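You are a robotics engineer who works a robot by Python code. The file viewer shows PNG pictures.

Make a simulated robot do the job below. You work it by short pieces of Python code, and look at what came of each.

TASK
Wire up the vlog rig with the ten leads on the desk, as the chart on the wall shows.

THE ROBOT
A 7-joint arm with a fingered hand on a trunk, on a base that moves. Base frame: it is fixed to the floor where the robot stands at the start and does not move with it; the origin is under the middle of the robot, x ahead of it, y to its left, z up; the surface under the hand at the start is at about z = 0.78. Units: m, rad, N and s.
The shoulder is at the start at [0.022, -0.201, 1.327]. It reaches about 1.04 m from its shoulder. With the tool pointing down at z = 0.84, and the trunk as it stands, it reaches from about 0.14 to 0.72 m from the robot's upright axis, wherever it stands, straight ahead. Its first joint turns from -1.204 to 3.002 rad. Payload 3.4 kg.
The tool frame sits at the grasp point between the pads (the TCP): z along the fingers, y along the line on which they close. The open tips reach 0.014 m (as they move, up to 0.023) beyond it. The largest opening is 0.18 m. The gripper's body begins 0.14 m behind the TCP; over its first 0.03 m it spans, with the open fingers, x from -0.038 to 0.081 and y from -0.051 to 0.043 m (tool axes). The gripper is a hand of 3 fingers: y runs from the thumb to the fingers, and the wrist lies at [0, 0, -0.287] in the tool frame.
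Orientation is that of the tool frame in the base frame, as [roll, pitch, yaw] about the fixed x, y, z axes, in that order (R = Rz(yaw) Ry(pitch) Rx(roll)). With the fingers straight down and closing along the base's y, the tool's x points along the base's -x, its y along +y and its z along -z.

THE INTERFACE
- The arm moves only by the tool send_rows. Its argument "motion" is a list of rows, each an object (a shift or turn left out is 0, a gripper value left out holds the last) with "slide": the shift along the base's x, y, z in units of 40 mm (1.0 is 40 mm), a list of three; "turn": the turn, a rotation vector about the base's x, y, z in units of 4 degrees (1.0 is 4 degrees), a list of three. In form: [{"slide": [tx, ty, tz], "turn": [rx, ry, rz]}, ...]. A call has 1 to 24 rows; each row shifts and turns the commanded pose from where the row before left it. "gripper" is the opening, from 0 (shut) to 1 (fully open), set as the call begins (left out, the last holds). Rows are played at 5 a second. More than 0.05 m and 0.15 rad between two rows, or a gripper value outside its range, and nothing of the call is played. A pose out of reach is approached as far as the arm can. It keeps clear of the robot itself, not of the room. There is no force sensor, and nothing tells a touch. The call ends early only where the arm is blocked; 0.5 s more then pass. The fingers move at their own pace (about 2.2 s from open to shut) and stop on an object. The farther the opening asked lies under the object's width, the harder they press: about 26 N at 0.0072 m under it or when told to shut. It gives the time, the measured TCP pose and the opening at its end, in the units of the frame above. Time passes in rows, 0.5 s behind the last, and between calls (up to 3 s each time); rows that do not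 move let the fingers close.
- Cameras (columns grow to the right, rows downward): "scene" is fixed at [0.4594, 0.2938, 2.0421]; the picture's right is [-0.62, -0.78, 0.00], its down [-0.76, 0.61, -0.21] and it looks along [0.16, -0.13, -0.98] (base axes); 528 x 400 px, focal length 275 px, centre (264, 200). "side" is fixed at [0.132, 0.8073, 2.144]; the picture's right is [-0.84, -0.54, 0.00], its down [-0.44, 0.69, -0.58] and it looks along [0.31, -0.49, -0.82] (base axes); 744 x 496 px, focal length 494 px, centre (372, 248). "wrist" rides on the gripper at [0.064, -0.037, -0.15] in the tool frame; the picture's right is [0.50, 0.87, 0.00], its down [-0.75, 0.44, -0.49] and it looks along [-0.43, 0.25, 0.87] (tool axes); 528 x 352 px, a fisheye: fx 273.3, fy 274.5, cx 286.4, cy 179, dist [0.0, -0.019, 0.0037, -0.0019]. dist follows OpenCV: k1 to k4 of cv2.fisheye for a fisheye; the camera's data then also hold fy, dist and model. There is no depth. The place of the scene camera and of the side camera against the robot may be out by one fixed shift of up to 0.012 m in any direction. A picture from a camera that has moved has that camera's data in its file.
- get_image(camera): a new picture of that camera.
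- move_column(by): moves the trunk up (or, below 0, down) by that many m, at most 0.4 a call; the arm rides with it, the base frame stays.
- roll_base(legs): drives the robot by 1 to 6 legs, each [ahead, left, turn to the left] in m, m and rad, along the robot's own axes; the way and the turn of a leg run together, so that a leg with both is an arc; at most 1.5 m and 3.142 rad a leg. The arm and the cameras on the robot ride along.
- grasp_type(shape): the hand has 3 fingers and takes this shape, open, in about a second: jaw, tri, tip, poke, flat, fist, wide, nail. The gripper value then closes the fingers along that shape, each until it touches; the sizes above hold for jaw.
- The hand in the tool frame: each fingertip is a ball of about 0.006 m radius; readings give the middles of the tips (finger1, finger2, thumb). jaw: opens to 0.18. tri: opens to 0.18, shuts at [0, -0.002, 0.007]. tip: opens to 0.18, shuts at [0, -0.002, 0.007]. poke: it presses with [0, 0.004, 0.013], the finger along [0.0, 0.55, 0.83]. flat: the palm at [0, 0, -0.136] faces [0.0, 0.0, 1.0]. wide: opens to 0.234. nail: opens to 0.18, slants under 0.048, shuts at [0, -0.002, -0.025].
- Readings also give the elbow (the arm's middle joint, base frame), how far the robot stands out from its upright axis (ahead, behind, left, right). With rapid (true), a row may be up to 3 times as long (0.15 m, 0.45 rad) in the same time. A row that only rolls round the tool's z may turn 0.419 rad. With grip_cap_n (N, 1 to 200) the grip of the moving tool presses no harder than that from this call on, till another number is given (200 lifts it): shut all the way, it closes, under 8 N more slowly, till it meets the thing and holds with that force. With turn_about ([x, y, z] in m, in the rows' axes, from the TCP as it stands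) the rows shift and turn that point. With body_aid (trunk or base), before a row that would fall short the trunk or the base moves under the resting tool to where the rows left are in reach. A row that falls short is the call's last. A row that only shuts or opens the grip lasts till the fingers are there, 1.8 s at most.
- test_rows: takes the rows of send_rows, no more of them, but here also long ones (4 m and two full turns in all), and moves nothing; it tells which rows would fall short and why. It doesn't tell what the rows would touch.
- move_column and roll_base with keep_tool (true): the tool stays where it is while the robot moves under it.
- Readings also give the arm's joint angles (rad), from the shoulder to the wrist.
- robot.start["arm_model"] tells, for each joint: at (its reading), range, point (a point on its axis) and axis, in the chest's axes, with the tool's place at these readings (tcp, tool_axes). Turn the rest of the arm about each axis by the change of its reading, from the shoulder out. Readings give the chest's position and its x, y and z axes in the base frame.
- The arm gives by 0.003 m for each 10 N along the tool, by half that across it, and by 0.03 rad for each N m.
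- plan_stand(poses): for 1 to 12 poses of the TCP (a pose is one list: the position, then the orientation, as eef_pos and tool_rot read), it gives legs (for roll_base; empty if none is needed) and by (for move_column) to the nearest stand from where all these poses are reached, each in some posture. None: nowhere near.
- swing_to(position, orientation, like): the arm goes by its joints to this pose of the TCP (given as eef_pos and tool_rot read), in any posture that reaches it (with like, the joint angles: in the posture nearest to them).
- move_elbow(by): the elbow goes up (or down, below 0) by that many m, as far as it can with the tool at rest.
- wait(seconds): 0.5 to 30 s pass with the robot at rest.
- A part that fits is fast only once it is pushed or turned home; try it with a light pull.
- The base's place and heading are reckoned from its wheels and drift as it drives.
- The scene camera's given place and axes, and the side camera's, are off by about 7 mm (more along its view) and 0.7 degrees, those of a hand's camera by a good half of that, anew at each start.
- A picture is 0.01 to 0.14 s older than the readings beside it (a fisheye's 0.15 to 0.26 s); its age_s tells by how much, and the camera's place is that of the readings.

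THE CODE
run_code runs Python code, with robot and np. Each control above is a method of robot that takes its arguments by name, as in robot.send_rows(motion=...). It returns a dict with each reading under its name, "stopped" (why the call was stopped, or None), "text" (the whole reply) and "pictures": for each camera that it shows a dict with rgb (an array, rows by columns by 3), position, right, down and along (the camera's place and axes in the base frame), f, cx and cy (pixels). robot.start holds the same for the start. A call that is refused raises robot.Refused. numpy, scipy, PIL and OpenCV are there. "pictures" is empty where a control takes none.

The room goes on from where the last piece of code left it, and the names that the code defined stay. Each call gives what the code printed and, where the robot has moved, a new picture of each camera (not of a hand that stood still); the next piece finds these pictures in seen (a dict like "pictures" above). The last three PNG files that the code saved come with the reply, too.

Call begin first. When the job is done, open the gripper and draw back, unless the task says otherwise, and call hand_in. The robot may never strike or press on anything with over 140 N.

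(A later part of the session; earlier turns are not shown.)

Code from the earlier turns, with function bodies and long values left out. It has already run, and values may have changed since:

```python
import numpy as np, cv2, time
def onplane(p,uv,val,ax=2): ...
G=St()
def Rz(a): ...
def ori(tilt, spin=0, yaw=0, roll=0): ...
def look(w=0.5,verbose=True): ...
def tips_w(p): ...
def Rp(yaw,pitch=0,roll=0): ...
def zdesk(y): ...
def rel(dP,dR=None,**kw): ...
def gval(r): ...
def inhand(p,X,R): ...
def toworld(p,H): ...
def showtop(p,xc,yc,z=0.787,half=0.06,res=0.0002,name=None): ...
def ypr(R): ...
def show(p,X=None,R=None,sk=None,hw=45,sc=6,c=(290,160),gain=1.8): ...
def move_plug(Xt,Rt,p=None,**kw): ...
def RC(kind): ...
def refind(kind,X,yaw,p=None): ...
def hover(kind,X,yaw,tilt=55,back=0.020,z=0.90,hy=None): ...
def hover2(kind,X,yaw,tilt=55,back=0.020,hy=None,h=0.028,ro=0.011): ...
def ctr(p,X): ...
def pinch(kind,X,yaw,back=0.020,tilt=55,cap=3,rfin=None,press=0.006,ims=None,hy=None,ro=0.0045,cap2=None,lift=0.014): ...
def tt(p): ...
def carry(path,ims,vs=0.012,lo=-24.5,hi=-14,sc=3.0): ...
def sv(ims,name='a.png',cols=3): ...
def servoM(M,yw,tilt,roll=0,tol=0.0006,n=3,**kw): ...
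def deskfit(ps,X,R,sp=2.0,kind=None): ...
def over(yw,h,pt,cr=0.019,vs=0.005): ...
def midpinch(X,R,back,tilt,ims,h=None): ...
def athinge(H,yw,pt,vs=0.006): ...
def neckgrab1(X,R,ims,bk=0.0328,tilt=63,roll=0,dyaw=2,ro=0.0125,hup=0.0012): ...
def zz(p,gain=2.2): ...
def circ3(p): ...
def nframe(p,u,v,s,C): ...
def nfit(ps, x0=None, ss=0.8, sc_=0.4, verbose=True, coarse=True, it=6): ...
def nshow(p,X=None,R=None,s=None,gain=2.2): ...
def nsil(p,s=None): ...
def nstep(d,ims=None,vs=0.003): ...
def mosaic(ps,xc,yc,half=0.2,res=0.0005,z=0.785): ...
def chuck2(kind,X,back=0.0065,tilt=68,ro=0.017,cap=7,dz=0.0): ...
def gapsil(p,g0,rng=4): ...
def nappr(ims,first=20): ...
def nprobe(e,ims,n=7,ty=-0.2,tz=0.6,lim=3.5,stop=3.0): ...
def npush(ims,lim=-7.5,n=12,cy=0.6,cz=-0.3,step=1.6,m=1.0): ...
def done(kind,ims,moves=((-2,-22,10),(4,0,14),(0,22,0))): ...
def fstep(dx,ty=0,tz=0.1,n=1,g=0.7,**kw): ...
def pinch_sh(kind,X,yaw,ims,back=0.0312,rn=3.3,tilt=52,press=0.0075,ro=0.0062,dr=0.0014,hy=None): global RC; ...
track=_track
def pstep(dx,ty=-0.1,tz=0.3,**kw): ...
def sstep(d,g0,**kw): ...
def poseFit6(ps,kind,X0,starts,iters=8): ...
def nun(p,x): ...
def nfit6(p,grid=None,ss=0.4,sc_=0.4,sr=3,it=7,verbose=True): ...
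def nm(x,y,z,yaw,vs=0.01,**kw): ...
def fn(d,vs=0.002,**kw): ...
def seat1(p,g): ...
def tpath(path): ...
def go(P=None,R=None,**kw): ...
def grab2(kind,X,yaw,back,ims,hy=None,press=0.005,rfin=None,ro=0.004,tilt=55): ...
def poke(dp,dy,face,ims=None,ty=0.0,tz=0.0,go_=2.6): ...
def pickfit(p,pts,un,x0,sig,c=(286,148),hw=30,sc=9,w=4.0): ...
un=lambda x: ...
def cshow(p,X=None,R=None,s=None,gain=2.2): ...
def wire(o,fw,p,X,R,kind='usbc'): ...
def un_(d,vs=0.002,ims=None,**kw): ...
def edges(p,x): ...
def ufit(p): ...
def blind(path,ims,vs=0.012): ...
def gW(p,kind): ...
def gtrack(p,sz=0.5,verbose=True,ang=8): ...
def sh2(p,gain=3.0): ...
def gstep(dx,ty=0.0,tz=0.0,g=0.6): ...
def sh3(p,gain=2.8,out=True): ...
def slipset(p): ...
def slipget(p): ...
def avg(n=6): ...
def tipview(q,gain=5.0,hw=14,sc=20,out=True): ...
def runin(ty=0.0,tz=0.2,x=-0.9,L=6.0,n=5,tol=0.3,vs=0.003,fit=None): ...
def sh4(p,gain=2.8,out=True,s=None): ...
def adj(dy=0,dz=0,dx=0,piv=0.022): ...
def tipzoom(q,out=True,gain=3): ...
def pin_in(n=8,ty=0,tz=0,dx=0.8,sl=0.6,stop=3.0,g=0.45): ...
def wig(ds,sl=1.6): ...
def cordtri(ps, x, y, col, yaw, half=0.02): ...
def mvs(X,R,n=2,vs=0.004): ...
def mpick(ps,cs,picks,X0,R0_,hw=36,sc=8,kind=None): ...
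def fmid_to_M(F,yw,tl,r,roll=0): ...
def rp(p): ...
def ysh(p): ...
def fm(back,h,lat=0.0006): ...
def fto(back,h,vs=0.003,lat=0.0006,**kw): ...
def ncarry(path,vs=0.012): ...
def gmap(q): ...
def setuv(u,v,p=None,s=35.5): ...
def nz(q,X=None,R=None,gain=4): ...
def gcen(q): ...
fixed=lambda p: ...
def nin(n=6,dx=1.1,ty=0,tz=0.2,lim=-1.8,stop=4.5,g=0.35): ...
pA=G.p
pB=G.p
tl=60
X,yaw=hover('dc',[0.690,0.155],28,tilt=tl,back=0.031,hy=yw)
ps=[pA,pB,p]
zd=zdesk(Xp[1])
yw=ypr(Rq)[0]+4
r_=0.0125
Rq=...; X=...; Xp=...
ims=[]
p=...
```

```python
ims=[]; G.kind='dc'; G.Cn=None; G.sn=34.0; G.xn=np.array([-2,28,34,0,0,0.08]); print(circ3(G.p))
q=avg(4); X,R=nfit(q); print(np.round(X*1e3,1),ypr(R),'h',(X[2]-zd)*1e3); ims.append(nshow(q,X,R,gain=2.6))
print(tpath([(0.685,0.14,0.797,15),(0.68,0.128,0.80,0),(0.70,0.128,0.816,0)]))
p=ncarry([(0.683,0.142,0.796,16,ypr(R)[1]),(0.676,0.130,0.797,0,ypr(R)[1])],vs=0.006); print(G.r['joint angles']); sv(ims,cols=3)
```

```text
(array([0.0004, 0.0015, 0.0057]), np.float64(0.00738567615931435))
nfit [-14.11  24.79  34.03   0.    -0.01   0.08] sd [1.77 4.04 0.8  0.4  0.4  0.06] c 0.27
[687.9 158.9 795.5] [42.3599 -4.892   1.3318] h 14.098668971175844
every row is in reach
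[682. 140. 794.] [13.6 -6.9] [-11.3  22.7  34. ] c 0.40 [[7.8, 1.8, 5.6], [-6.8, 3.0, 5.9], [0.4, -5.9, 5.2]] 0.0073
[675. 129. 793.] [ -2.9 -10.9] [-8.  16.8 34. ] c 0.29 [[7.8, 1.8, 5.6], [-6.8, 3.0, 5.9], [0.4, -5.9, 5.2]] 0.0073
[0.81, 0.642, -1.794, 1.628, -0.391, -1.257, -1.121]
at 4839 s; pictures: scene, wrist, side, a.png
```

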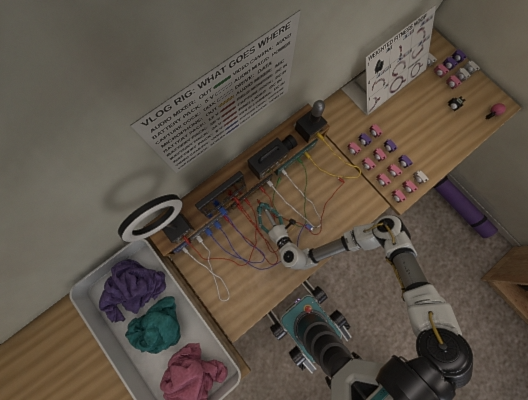

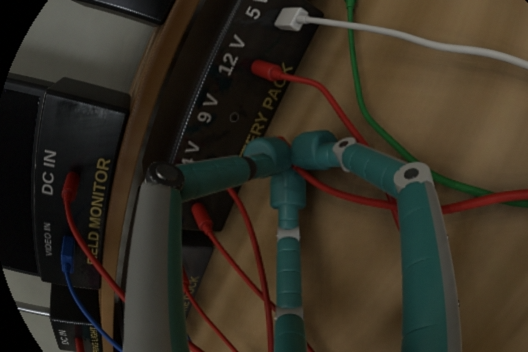

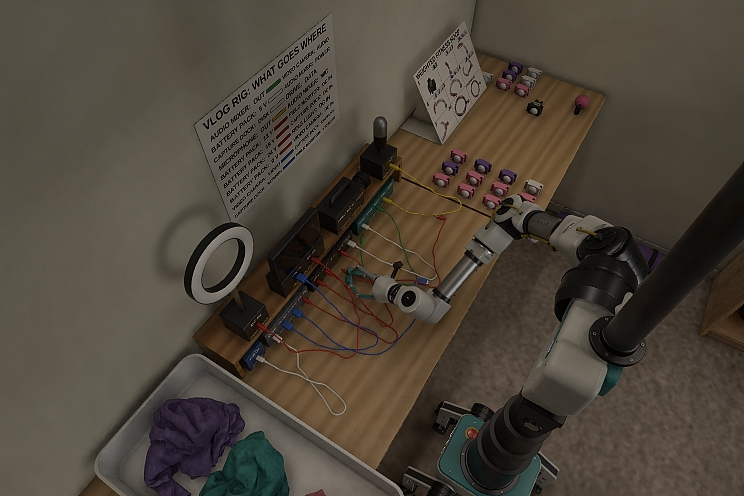

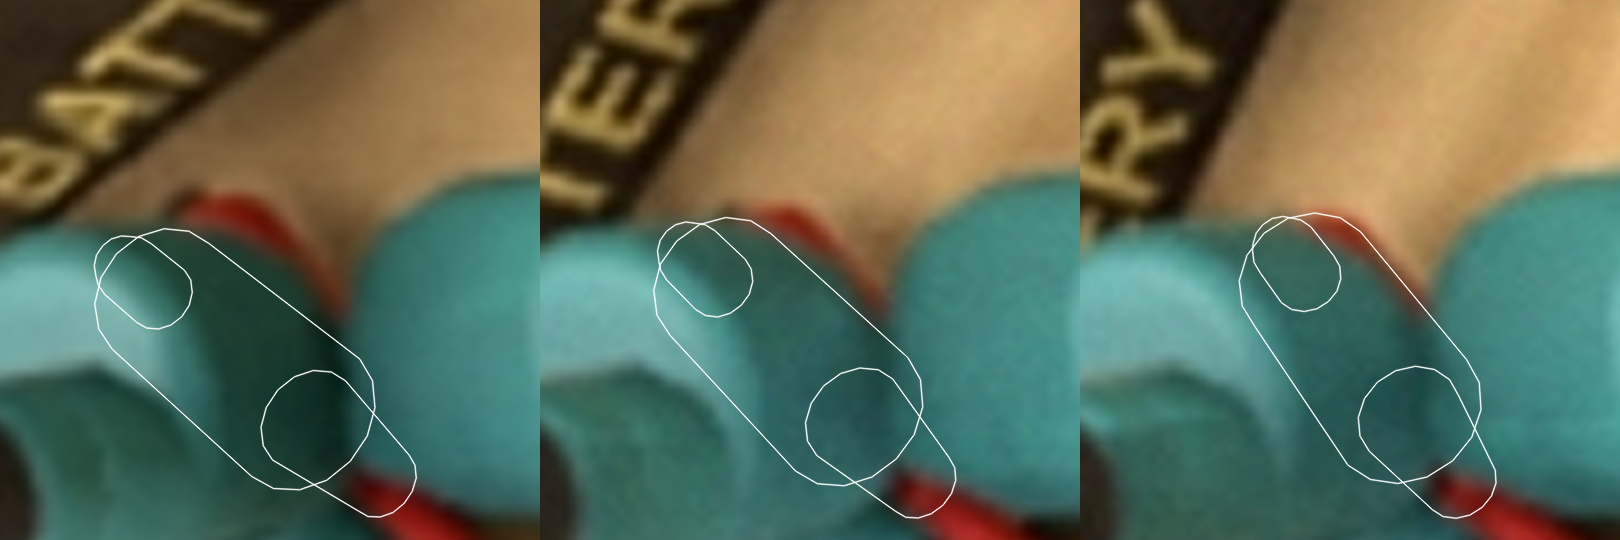

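```python
ims=[]; X,R=toworld(G.p,G.H); R2=Rp(ypr(R)[0]+2,-3); C=X-R[:,0]*0.032; G.H=inhand(G.p,C+R2[:,0]*0.032-[0,0,0.002],R2)
for q in [(0.63,0.135,0.796,-25),(0.60,0.14,0.796,-35),(0.63,0.135,0.796,-25),(0.665,0.128,0.794,-8)]:
    move_plug(np.array(q[:3]),Rp(q[3],-3),vs=0.008,vr=0.05); p=look(0.5,False); print(tt(p),G.r['width']); ims.append(show(p,*toworld(p,G.H),hw=135,sc=2,gain=2.2))
    if G.r['width']<0.0045: break
h=tips_w(p)[:2,2].mean()-zd; rel([0,0,0.0078-h],vs=0.004); X,R=toworld(look(0.5,False),G.H)
rel([0,0,0],gripper=gval(0.015),hold=3,grip_cap_n=3); rel([-0.002,0,0.022],vs=0.008,gripper=gval(0.022),grip_cap_n=200); p=look(0.5,False); ims.append(show(p,X,R,hw=135,sc=2,gain=2.2))
sv(ims,cols=3)
```

```text
[[7.8, 1.8, 5.6], [-6.8, 3.0, 5.9], [0.4, -5.9, 5.2]] 0.0078
[[7.8, 1.8, 5.6], [-6.8, 3.0, 5.9], [0.4, -5.9, 5.2]] 0.0078
[[7.8, 1.8, 5.6], [-6.8, 3.0, 5.9], [0.4, -5.9, 5.2]] 0.0078
[[7.8, 1.8, 5.6], [-6.8, 3.0, 5.9], [0.4, -5.9, 5.2]] 0.0078
at 4855 s; pictures: scene, wrist, side, a.png
```

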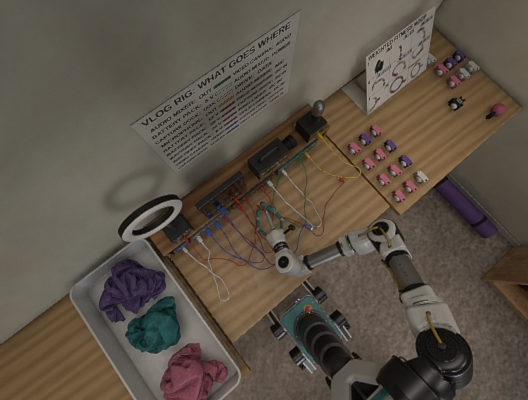

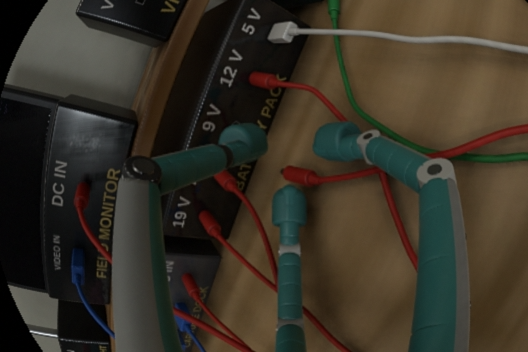

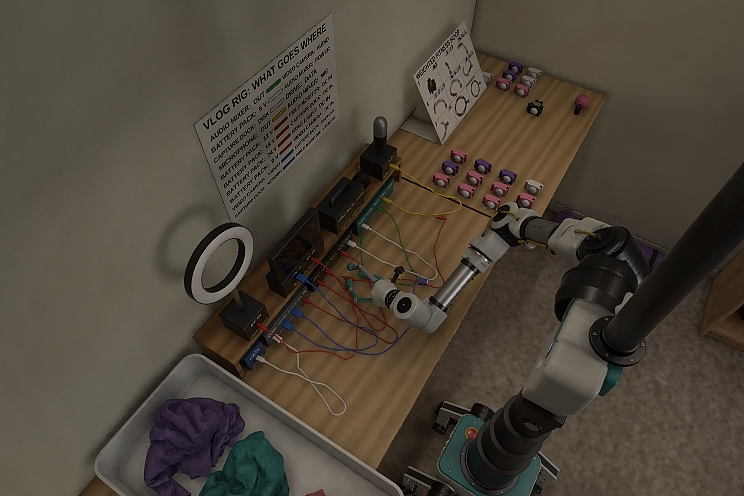

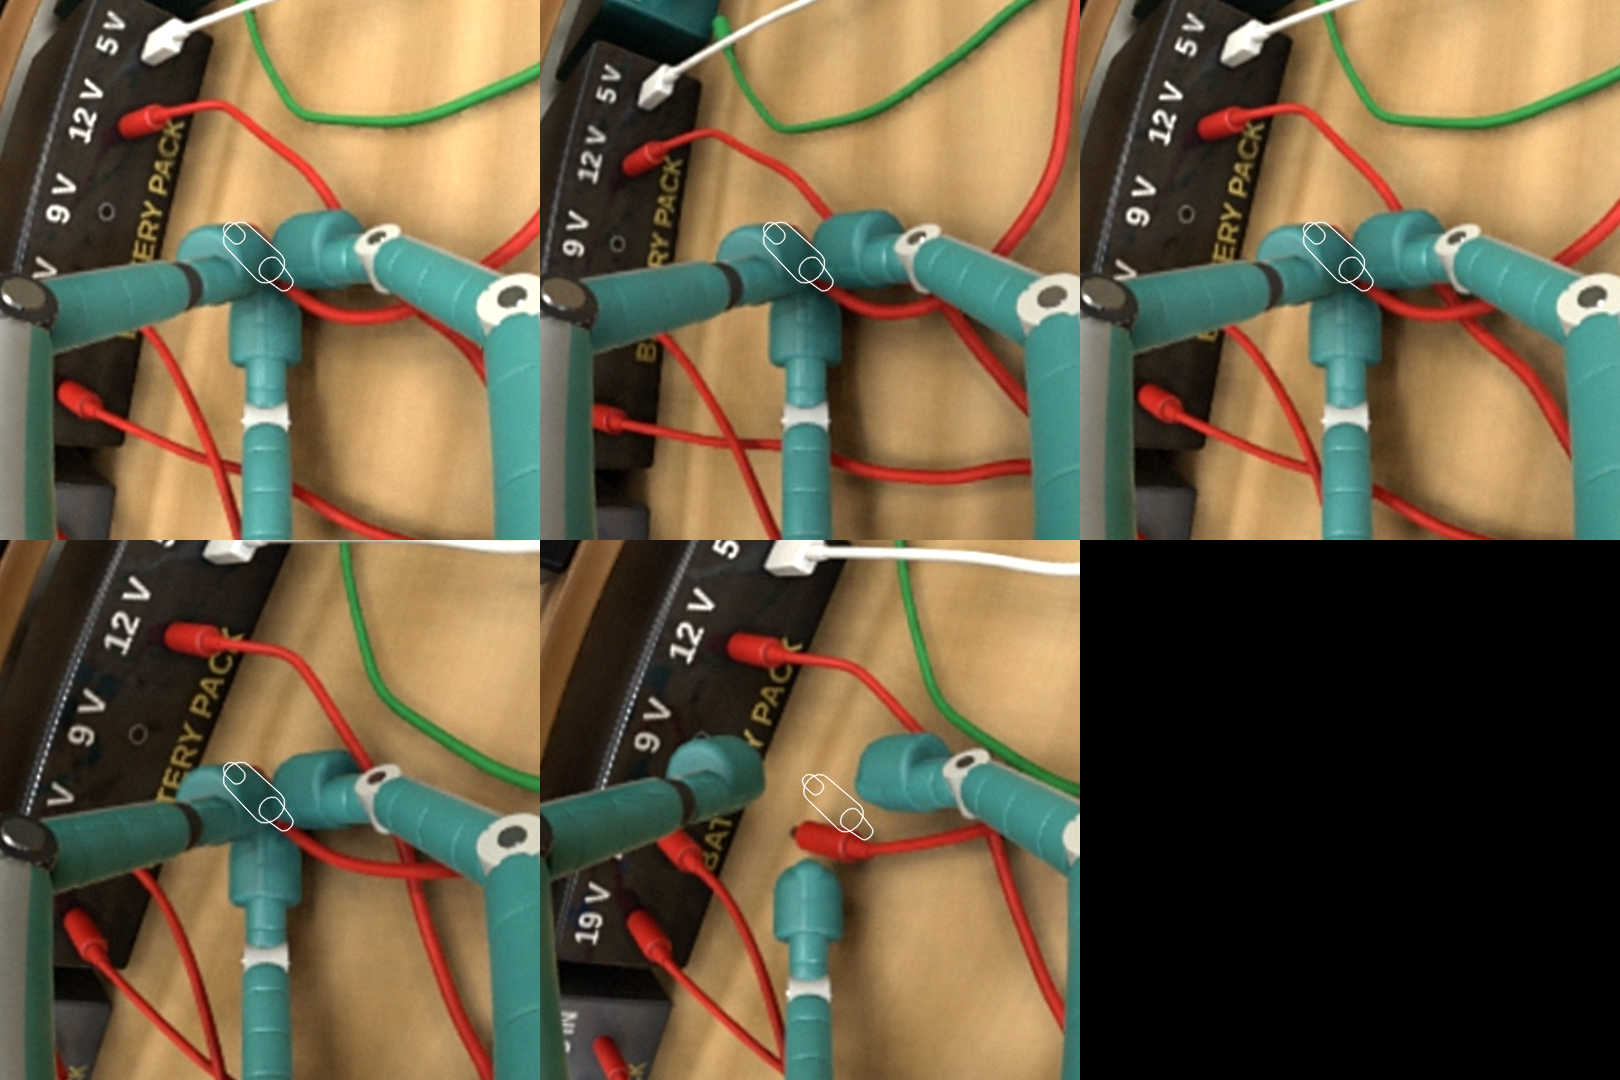

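```python
ims=[]
X,yaw=refind('dc',onplane(G.p,np.array([290-135+(800-540)/2,160-135+(833-540)/2]),0.787)[0],24)
X,yaw=hover2('dc',X,yaw,tilt=50,back=0.021,hy=yaw+7); print(G.r['joint angles'])
Xf,Rf=pinch('dc',X,yaw,back=0.021,cap=3,ims=ims,press=0.0065,lift=0,ro=0.004,hy=yaw+7,tilt=50); print(tt(G.p),G.r['joint angles'])
pref=avg(6); slipset(pref); ims.append(sh4(pref)[:540,:540])
for k in range(2):
    rel([0,0,0.003],vs=0.003); p=look(0.5,False); print(tt(p),G.r['width'],slipget(p))
ims.append(sh4(p)[:540,:540]); sv(ims,cols=2)
```

```text
found [657.7 144.2 786.7] 13.2 cost 0.09 nlm 17
found [658.1 144.  786.7] 13.7 cost 0.08 nlm 19
[1.018, 0.913, -1.878, 1.724, -0.246, -0.55, -1.438]
down [[-19.5, -13.5, 4.2], [-23.4, 14.2, 3.8], [-6.2, 3.2, 21.3]]
shut 0.0126 [[-18.0, -10.5, -0.3], [-20.8, 11.2, 0.7], [-11.1, 1.0, 10.5]] [0.04 2.65 0.  ] 6.7 lag [-0.1  0.6  0.2]
[[11.4, 3.1, 7.6], [-10.3, 3.9, 5.1], [0.1, -9.7, 6.1]] [0.965, 0.867, -1.859, 1.66, -0.29, -0.539, -1.415]
[[10.6, 3.8, 7.0], [-10.0, 3.7, 7.3], [-1.0, -9.0, 5.8]] 0.0104 [ 0.55 -0.    0.97]
[[11.4, 6.0, 8.8], [-10.8, 6.5, 6.4], [0.5, -11.0, 7.0]] 0.0112 [ 2.65 -1.2   0.94]
at 4874 s; pictures: scene, wrist, side, a.png
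```

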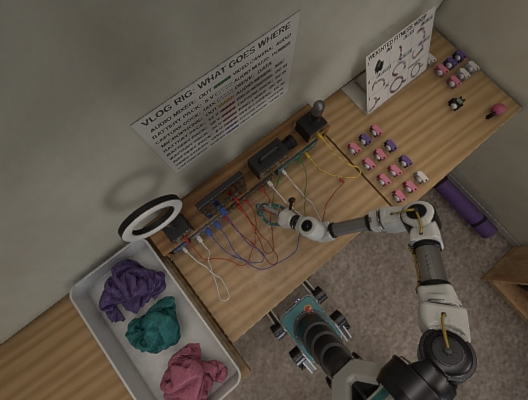

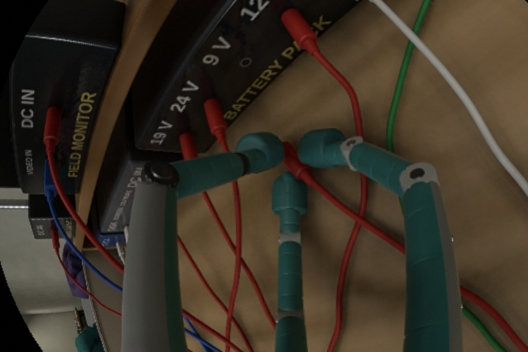

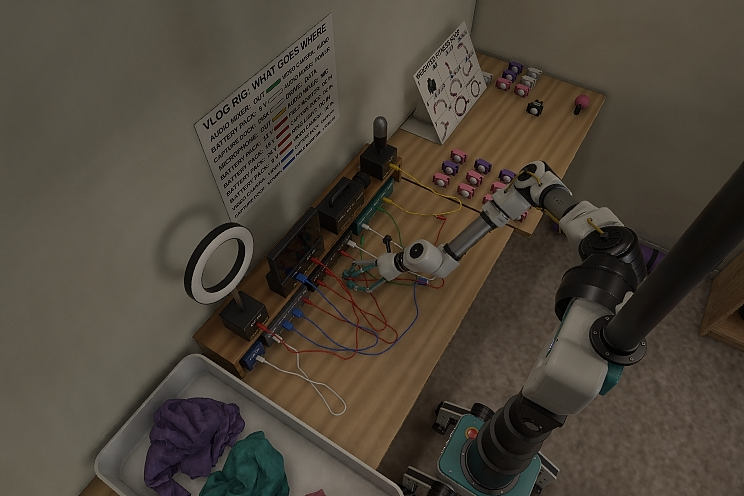

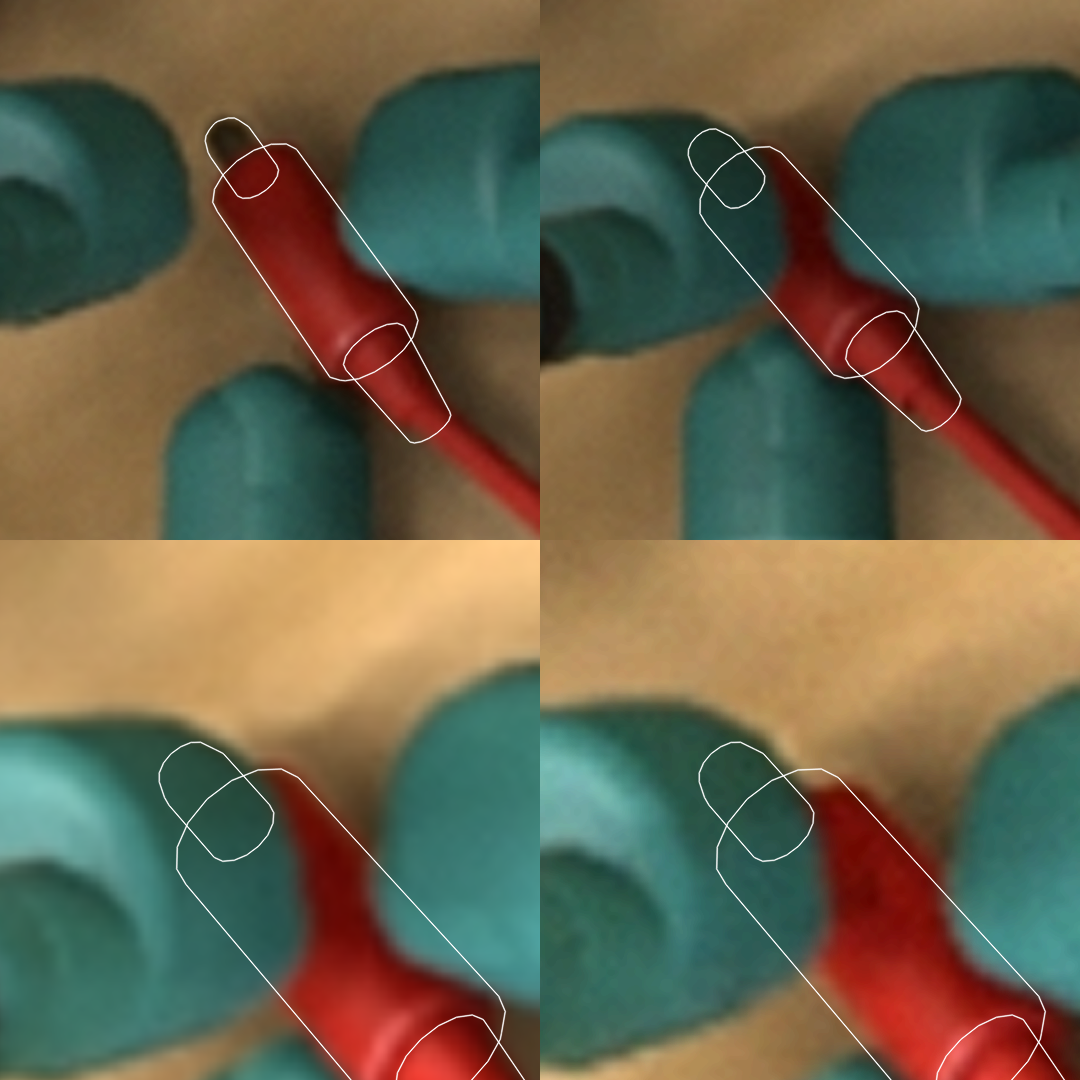

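```python
ims=[]; G.ft=[[],[],[]]; p=look(0.5,False); X,R=track(p,5); print(np.round(X*1e3,1),ypr(R))
r=carry([(0.625,0.138,0.798,26),(0.592,0.128,0.800,30)],ims,vs=0.008); p=G.p; print(G.r['joint angles'])
o=showtop(p,0.57,0.12,z=0.783,half=0.06,res=0.00022); sv(ims+[o[:540,:540]],cols=3)
```

```text
[657.4 146.1 788.8] [20.7351  0.2272  0.    ]
at [625. 138. 799.] [25.1 -0.6  0. ] mid [-20.2   0.9   0.4] c 0.21 n 25
        [[9.8, 6.1, 7.1], [-9.7, 6.3, 6.5], [0.5, -11.0, 7.0]] 0.0106
at [592. 127. 800.] [29.5 -0.3 -0. ] mid [-20.4   0.8   0.4] c 0.22 n 23
        [[9.8, 6.1, 7.1], [-9.7, 6.3, 6.5], [0.5, -11.0, 7.0]] 0.0102
[0.927, 1.052, -1.84, 1.78, -0.44, -0.361, -1.447]
at 4879 s; pictures: scene, wrist, side, a.png
```

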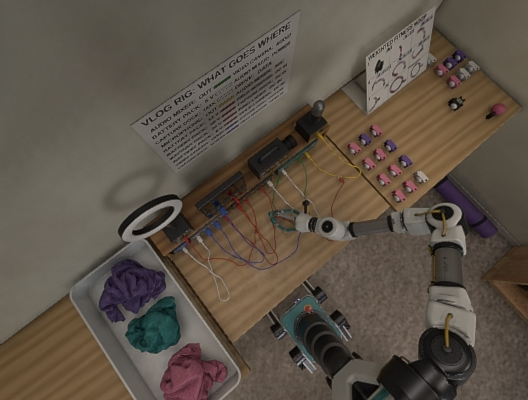

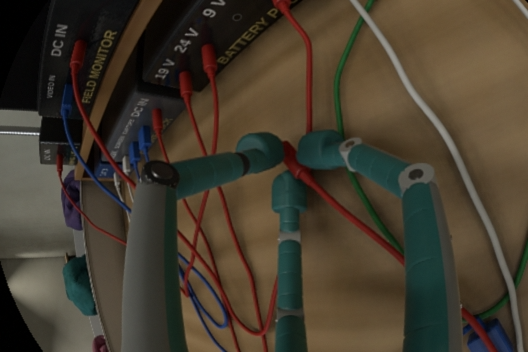

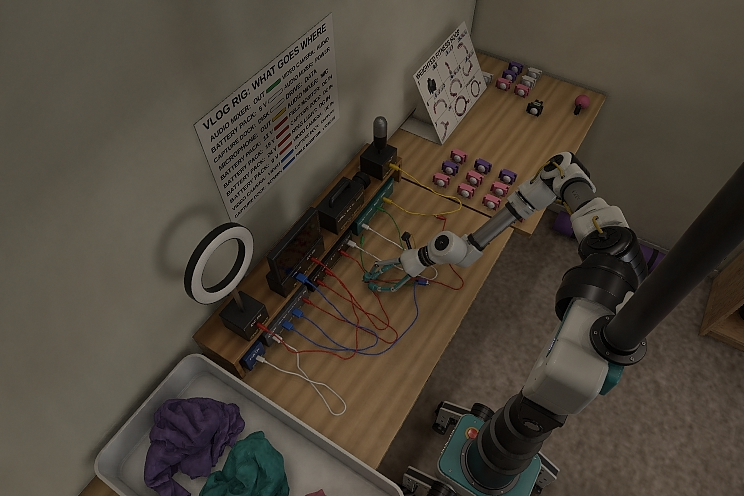

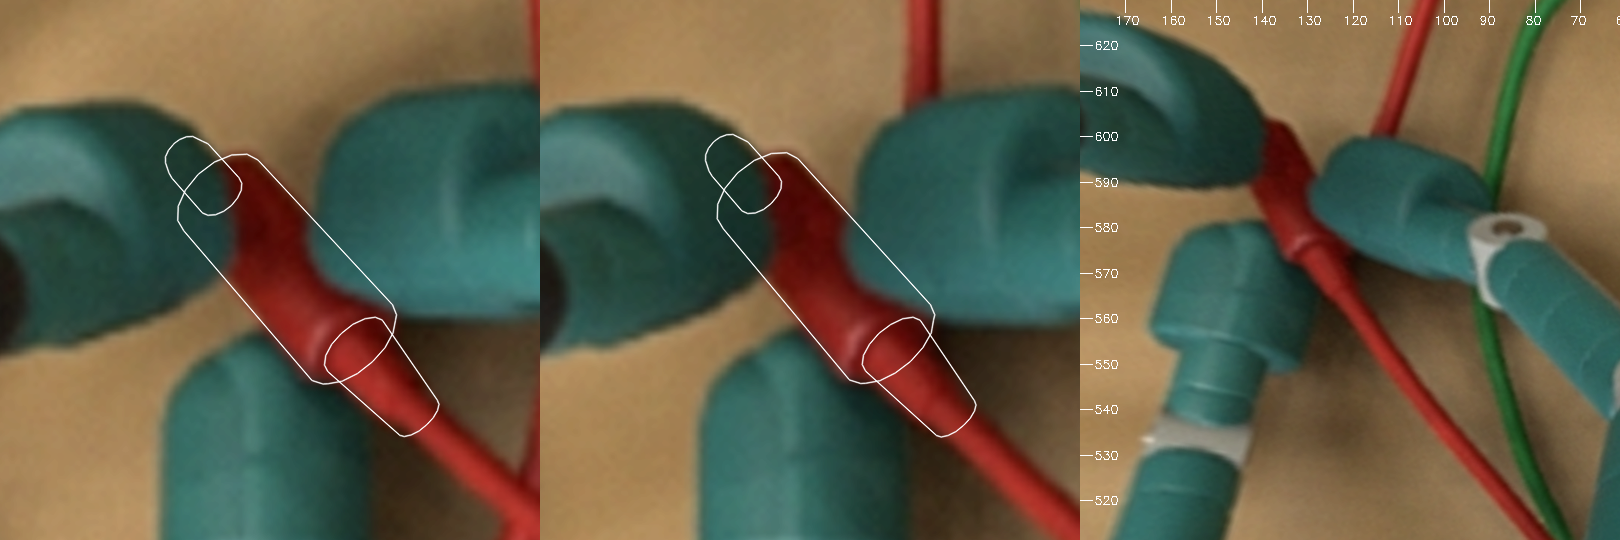

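```python
ims=[]; zd=zdesk(0.125)
p=mvs([0.5946,0.1315,0.797],Rp(37,-3),1,vs=0.005); X,R=track(p,3)
p=mvs([0.5946,0.1315,zd+0.0088],Rp(37,-3),2); Xl,Rl=toworld(p,G.H); print(G.r['joint angles'])
rel([0,0,0],gripper=gval(RC('dc')+0.004),hold=4,grip_cap_n=3); p=look(0.5,False)
rel([0,0,0.016],vs=0.005,gripper=gval(0.023),grip_cap_n=200); ps=[avg(3)]
N0=Xl-Rl[:,0]*0.03
for yw,tl,up,bk in [(0,45,0.030,0.004),(25,55,0.018,0.008)]:
    Rc=ori(tl,90,yw); M=N0+[0,0,up]-Rz(yw)[:,0]*bk; p=G.p; rel(M-Rc@[0,0,0.007]-p['Pt'],Rc@p['Rt'].T,vs=0.01,vr=0.06,gripper=gval(0.027)); ps.append(avg(3)); print(G.p['nlm'],np.round(G.p['sd'],2),G.r['joint angles'])
cs=[ctr(q,Xl-Rl[:,0]*0.012) for q in ps]
sv([show(q,Xl,Rl,c=c,hw=36,sc=8,gain=2.4) for q,c in zip(ps,cs)],cols=3)
```

```text
[594.8 132.8 797.6] [37.2 -2.6 -0.1] [[9.8, 6.1, 7.1], [-9.7, 6.3, 6.5], [0.5, -11.0, 7.0]]
[594.  132.5 790.2] [37.1 -3.2 -0. ] [[10.0, 5.9, 7.1], [-10.4, 6.0, 7.9], [0.5, -11.0, 7.0]]
[594.2 132.2 789.9] [37.1 -2.7  0.2] [[10.1, 4.7, 6.8], [-10.2, 6.1, 6.6], [0.5, -11.0, 7.0]]
[1.009, 1.035, -1.906, 1.702, -0.398, -0.188, -1.522]
20 [0.12 0.14 0.17] [1.054, 0.901, -1.99, 2.028, -0.079, -1.11, -1.279]
22 [0.14 0.11 0.19] [0.935, 1.063, -1.929, 1.785, -0.759, -0.508, -1.08]
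at 4894 s; pictures: scene, wrist, side, a.png
```

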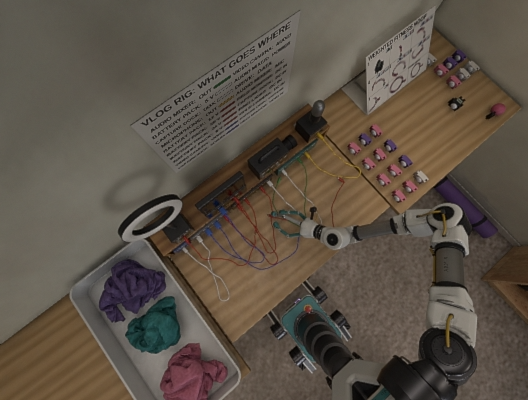

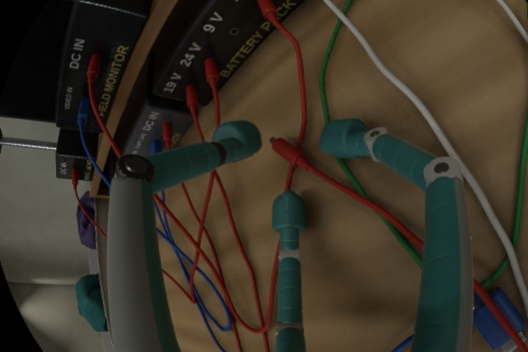

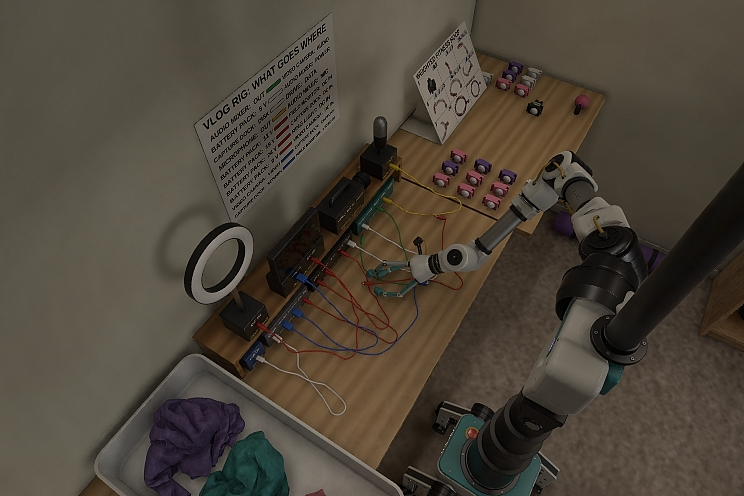

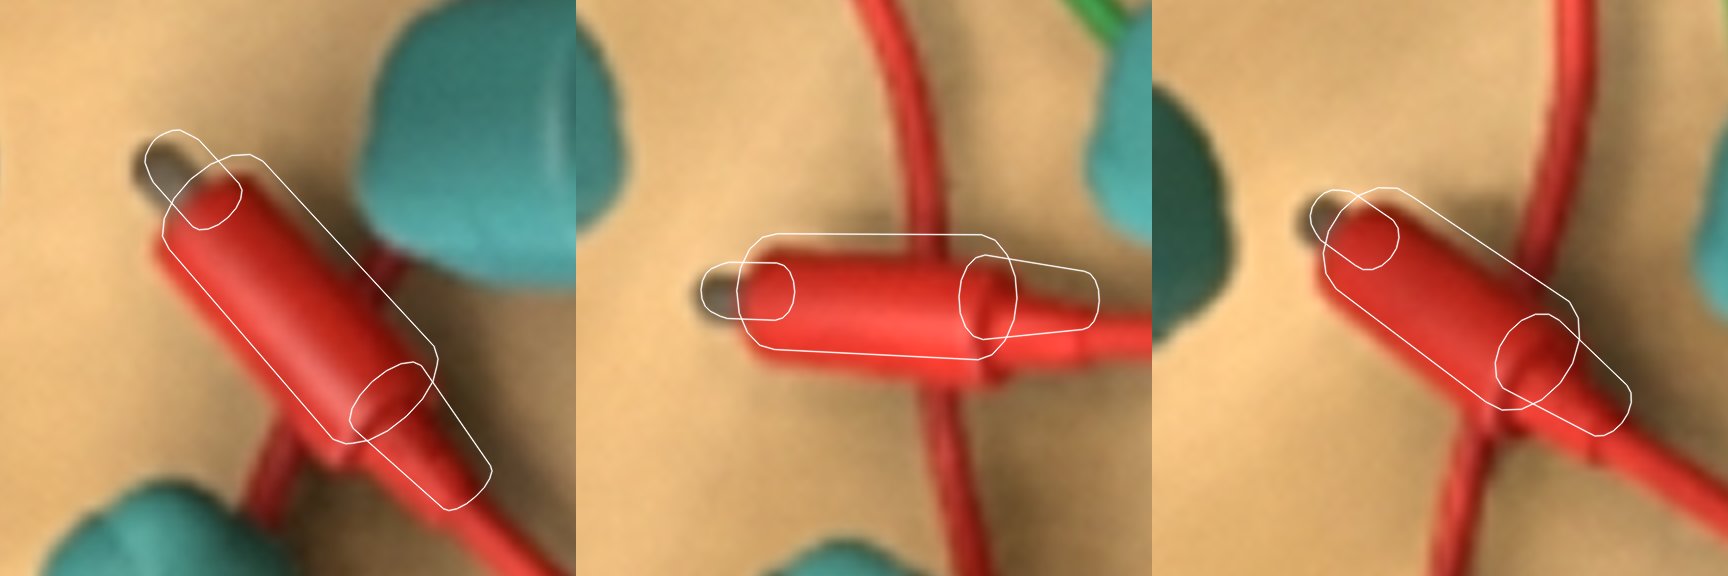

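```python
X,R=mpick(ps,cs,[[(160,168),(376,430),(446,512)],[(140,298),(412,330),(510,340)],[(172,225),(372,385),(448,445)]],Xl,Rl)
a=ypr(R); X2,R2=poseFit6(ps,'dc',X,[(0,0,0,a[0],a[1])])
ims=[show(q,X2,R2,c=c,hw=36,sc=8,gain=2.2) for q,c in zip(ps,cs)]
for XX,RR in((X,R),(X2,R2)): N=XX-RR[:,0]*0.0315; print('neck',np.round(N*1e3,1),'h',(N[2]-zd)*1e3)
for x,y,yw in [(0.592,0.113,-25),(0.563,0.130,-33)]:
    try: q=cordtri(ps,x,y,'red',yw,half=0.006); print('   in plug frame',np.round((q-X2)@R2*1e3,1))
    except ValueError: pass
sv(ims,cols=3)
```

```text
front [593.4 133.3 790.9] h 9.5 [33.7  0.9] res [0, 0, -5, -8, 4, 5, 2, 2, -2, -1, 3, 0, 0, -1, -2, -1, 0, 2]
front [592.7 132.6 791.3] h 9.9 ypr [33.5  5.2 -3.9] dl -0.00 cost 0.11
neck [567.2 115.8 790.4] h 9.021529862659916
neck [566.5 115.3 788.4] h 7.040466715763749
cord [566.1 134.8 784. ] h 2.6 mis 0.37
   in plug frame [-21.5  16.8  -4.2]
at 4894 s; pictures: a.png
```

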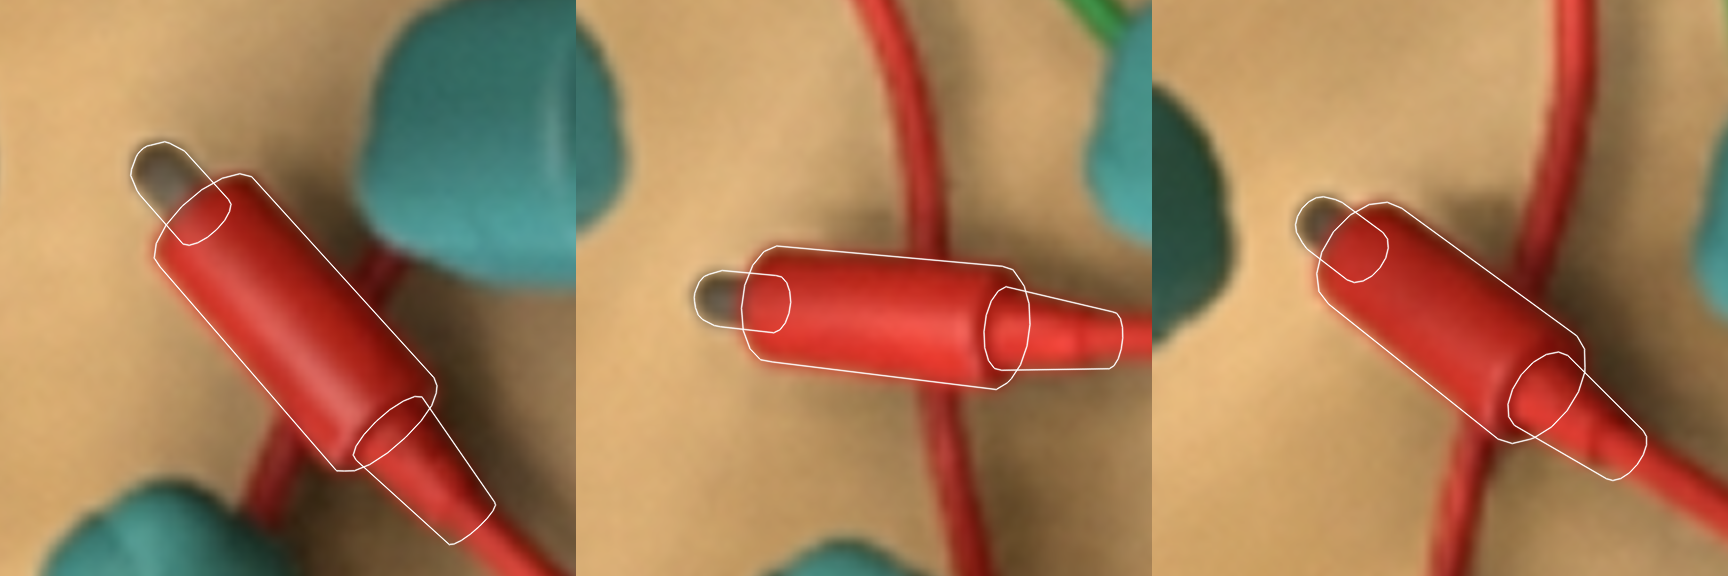

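```python
ims=[]; Xp,Rq=X2,R2; tl=64; yw=37; r_=0.0115
rel([0,0,0],gripper=gval(r_+0.003),grip_cap_n=200)
p=servoM(fmid_to_M(fm(0.036,0.020),yw,tl,r_),yw,tl,tol=0.001,n=2,vs=0.008,vr=0.05); rel([0,0,0],gripper=gval(r_)); print(G.r['joint angles'])
p=servoM(fmid_to_M(fm(0.036,0.0105),yw,tl,r_),yw,tl,tol=0.0007,n=3,vs=0.004); rp(p)
p=fto(0.035,0.0066); ims.append(show(p,Xp,Rq,gain=2.2))
p=fto(0.029,0.0066); ims.append(show(p,Xp,Rq,gain=2.2))
p=fto(0.024,0.0066); ims.append(show(p,Xp,Rq,gain=2.2)); print(G.r['joint angles'])
sv(ims,cols=3)
```

```text
[0.892, 1.072, -1.765, 1.557, -1.864, -0.326, -0.106]
[[-34.3, -8.6, 2.4], [-35.6, 10.8, 3.8], [-26.7, 0.2, 18.5]] [ 9.8  9.7 25.8] [[9.7, 5.6, 7.3], [-9.8, 5.7, 7.2], [0.2, -11.8, 6.4]] 0.0109
[[-33.9, -11.2, -0.1], [-35.1, 8.6, 0.9], [-26.2, -1.9, 15.6]] [ 7.5  7.  23.1] [[10.1, 5.3, 7.0], [-9.8, 5.7, 7.2], [0.2, -11.8, 6.4]] 0.0109
[[-29.2, -10.1, -1.0], [-30.2, 10.4, 0.2], [-21.3, -0.1, 14.9]] [ 6.9  6.7 22.8] [[10.8, 5.6, 6.9], [-9.8, 5.7, 7.2], [0.2, -11.8, 6.4]] 0.0111
[[-23.6, -8.2, -2.3], [-24.8, 11.5, -0.6], [-15.9, 0.9, 14.2]] [ 6.   6.3 22.5] [[10.0, 6.0, 7.4], [-9.8, 5.7, 7.2], [0.2, -11.8, 6.4]] 0.0106
[0.881, 1.025, -1.758, 1.503, -1.869, -0.328, -0.098]
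at 4912 s; pictures: scene, wrist, side, a.png
```

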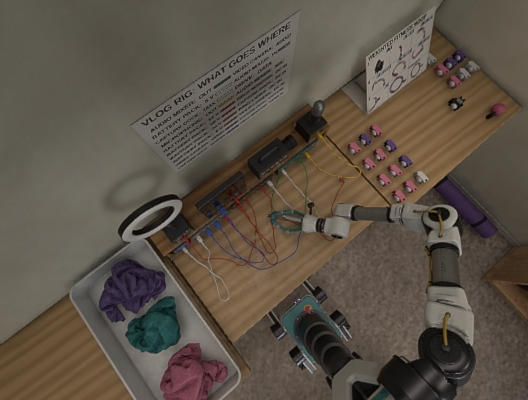

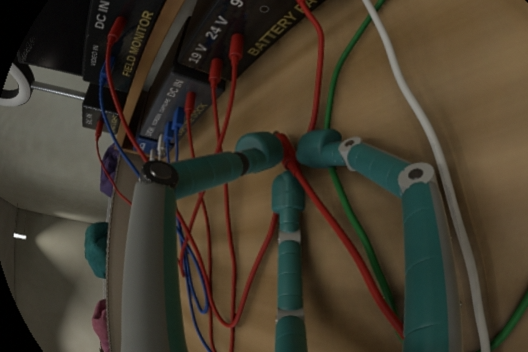

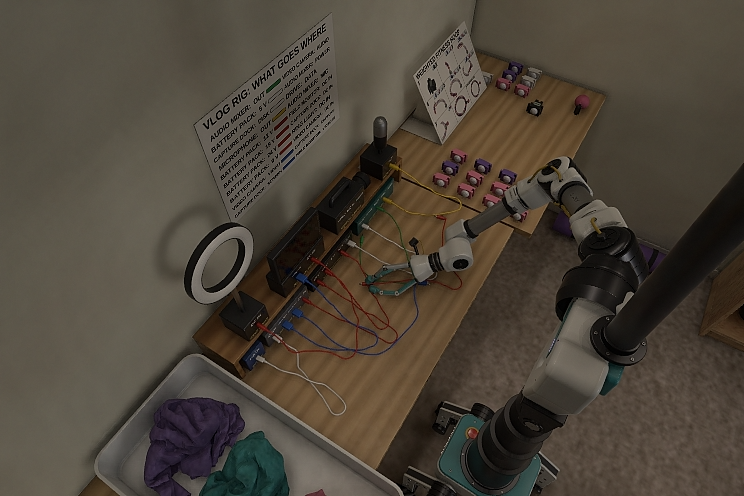

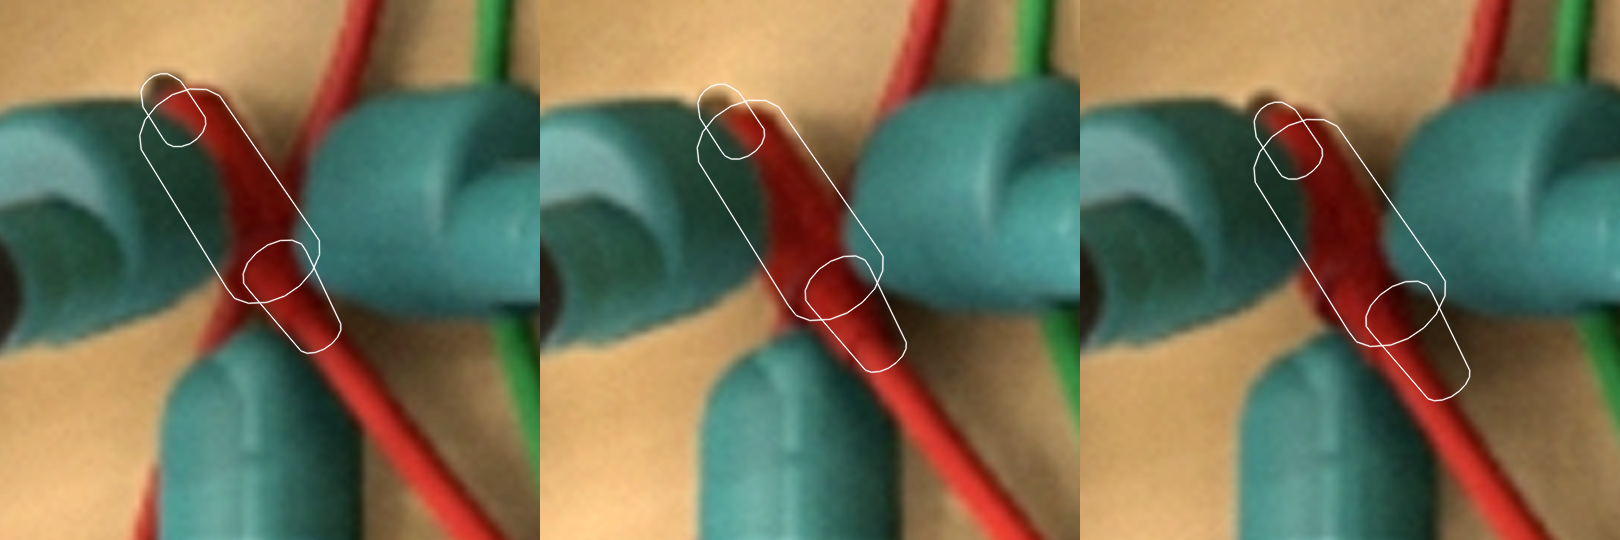

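```python
ims=[]; p=G.p; X0=Xp+Rq[:,0]*0.005
x,(Xp,Rq)=pickfit(p,[((6.5,0,0),(182,108)),((-25.9,0,0),(263,283))],lambda x:(X0+x[:3]*1e-3,Rp(x[3],x[4])),[0,0,-2,33,-2],[2,2,2,6,8],c=(290,160),hw=45,sc=6)
print('neck h',((Xp-Rq[:,0]*0.031)[2]-zd)*1e3); rp(p); ims.append(show(p,Xp,Rq,gain=2.2))
rel([0,0,-0.0022]-Rz(yw)[:,0]*0.0012,vs=0.003,gripper=gval(0.0072),hold=5,grip_cap_n=4); p=look(0.5,False); rp(p); ims.append(show(p,Xp,Rq,gain=2.2))
rel([0,0,0.003],vs=0.003,gripper=0,grip_cap_n=5.5,hold=2); rel([0,0,0.008],vs=0.004); q=avg(4); rp(q); print(circ3(q)); ims.append(nshow(q,gain=2.6))
sv(ims,cols=3)
```

```text
pick [-0.2  1.4 -0.3 31.6 -2.4] res [[1.0, 0.0], [0.0, -0.0]]
neck h 11.361548307046721
[[-28.4, -10.6, -5.2], [-30.3, 9.1, -5.0], [-23.2, -0.2, 11.4]] [ 6.   6.3 22.5] [[10.0, 6.0, 7.4], [-9.8, 5.7, 7.2], [0.2, -11.8, 6.4]] 0.0106
[[-27.9, -9.2, -4.3], [-28.3, 6.0, -5.6], [-23.9, 0.3, 5.3]] [ 6.9  5.6 16.3] [[8.7, 3.2, 7.4], [-6.5, 3.9, 8.8], [-0.4, -7.6, 8.1]] 0.0037
[[-29.2, -9.2, 6.7], [-28.9, 5.9, 5.6], [-28.4, -1.3, 13.5]] [18.  16.9 24.7] [[7.8, 3.2, 6.8], [-7.3, 3.4, 8.8], [0.0, -3.7, 5.5]] 0.0029
(array([0.0003, 0.0035, 0.0079]), np.float64(0.007620638992591254))
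at 4917 s; pictures: scene, wrist, side, a.png
```

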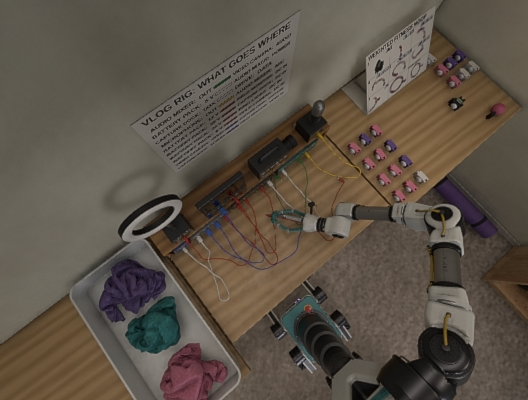

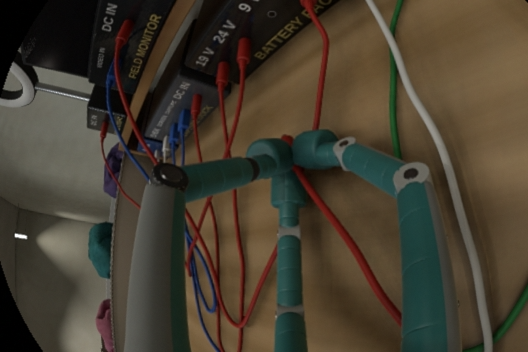

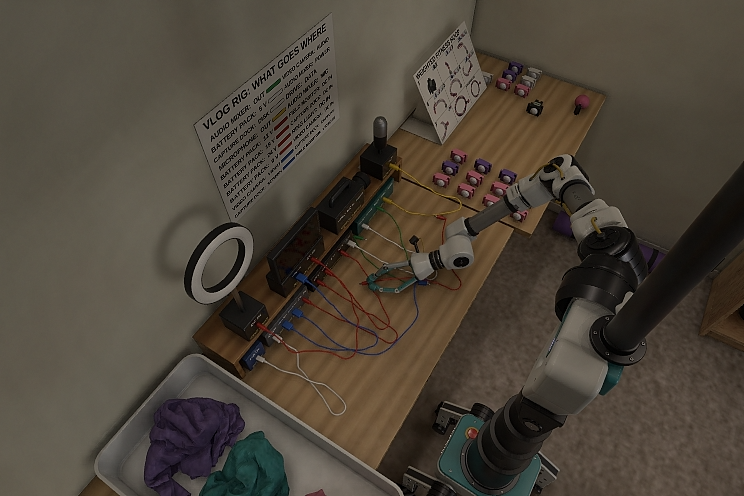

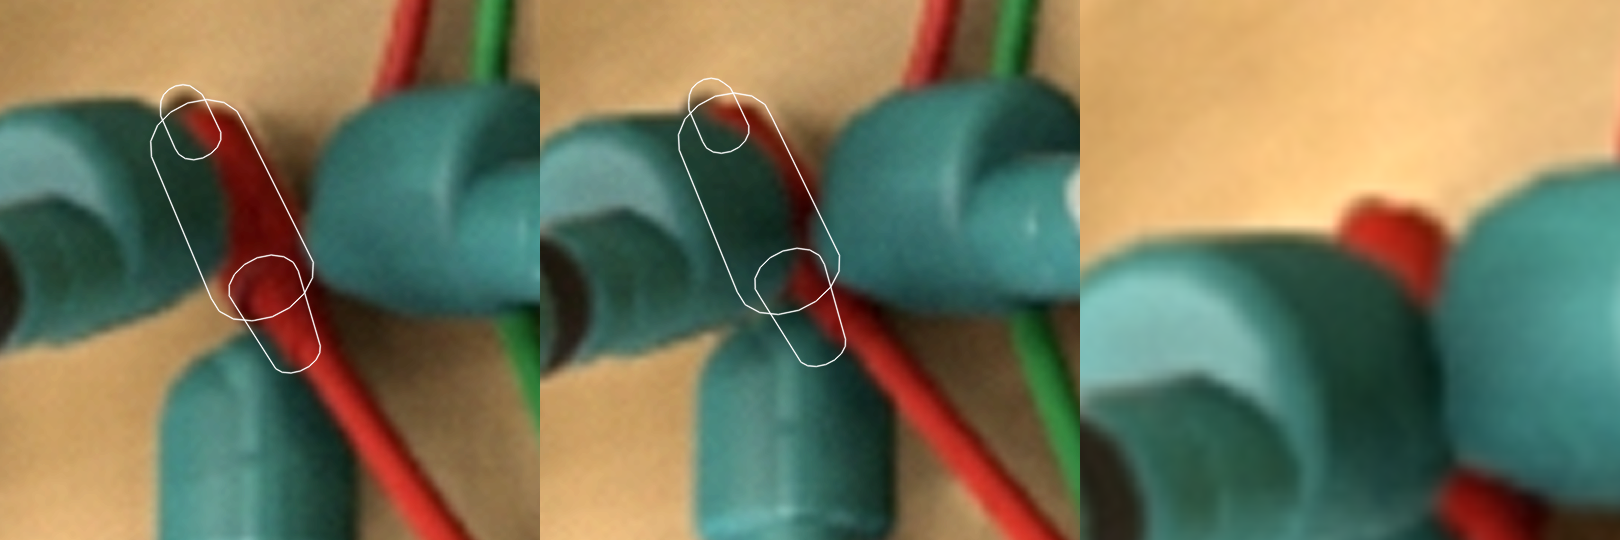

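```python
ims=[]; G.kind='dc'; G.Cn=None; G.sn=31.5; G.xn=np.array([1,11,31.5,0,0,0.08]); sk='b9'
X,R=nfit(q); print(np.round(X*1e3,1),ypr(R),'h',(X[2]-zd)*1e3); ims.append(nshow(q,X,R,gain=2.6))
print(tpath([(0.61,0.135,0.815,20),(0.66,0.13,0.822,5),(0.70,0.128,0.816,0)]))
p=ncarry([(0.61,0.136,0.81,18,-12),(0.655,0.13,0.822,2,-4)],vs=0.008); print(G.r['joint angles']); sv(ims,cols=3)
```

```text
nfit [-0.15 12.59 30.88 -0.14  0.3   0.05] sd [0.56 0.62 0.56 0.3  0.31 0.05] c 0.25
[597.1 138.  791.2] [ 37.2304 -13.1949   0.0415] h 9.870419966859224
every row is in reach
[611. 137. 810.] [ 18.3 -11.3] [-0.7 13.2 31.5] c 0.18 [[7.8, 3.2, 6.8], [-6.8, 3.5, 7.1], [0.0, -3.7, 5.5]] 0.0028
[656. 129. 821.] [ 2.5 -3.3] [-1.3 14.1 31.5] c 0.45 [[7.8, 3.2, 6.8], [-6.8, 3.5, 7.1], [0.2, -2.8, 6.8]] 0.0027
[0.534, 0.766, -1.497, 1.618, -0.864, -0.988, -1.096]
at 4922 s; pictures: scene, wrist, side, a.png
```

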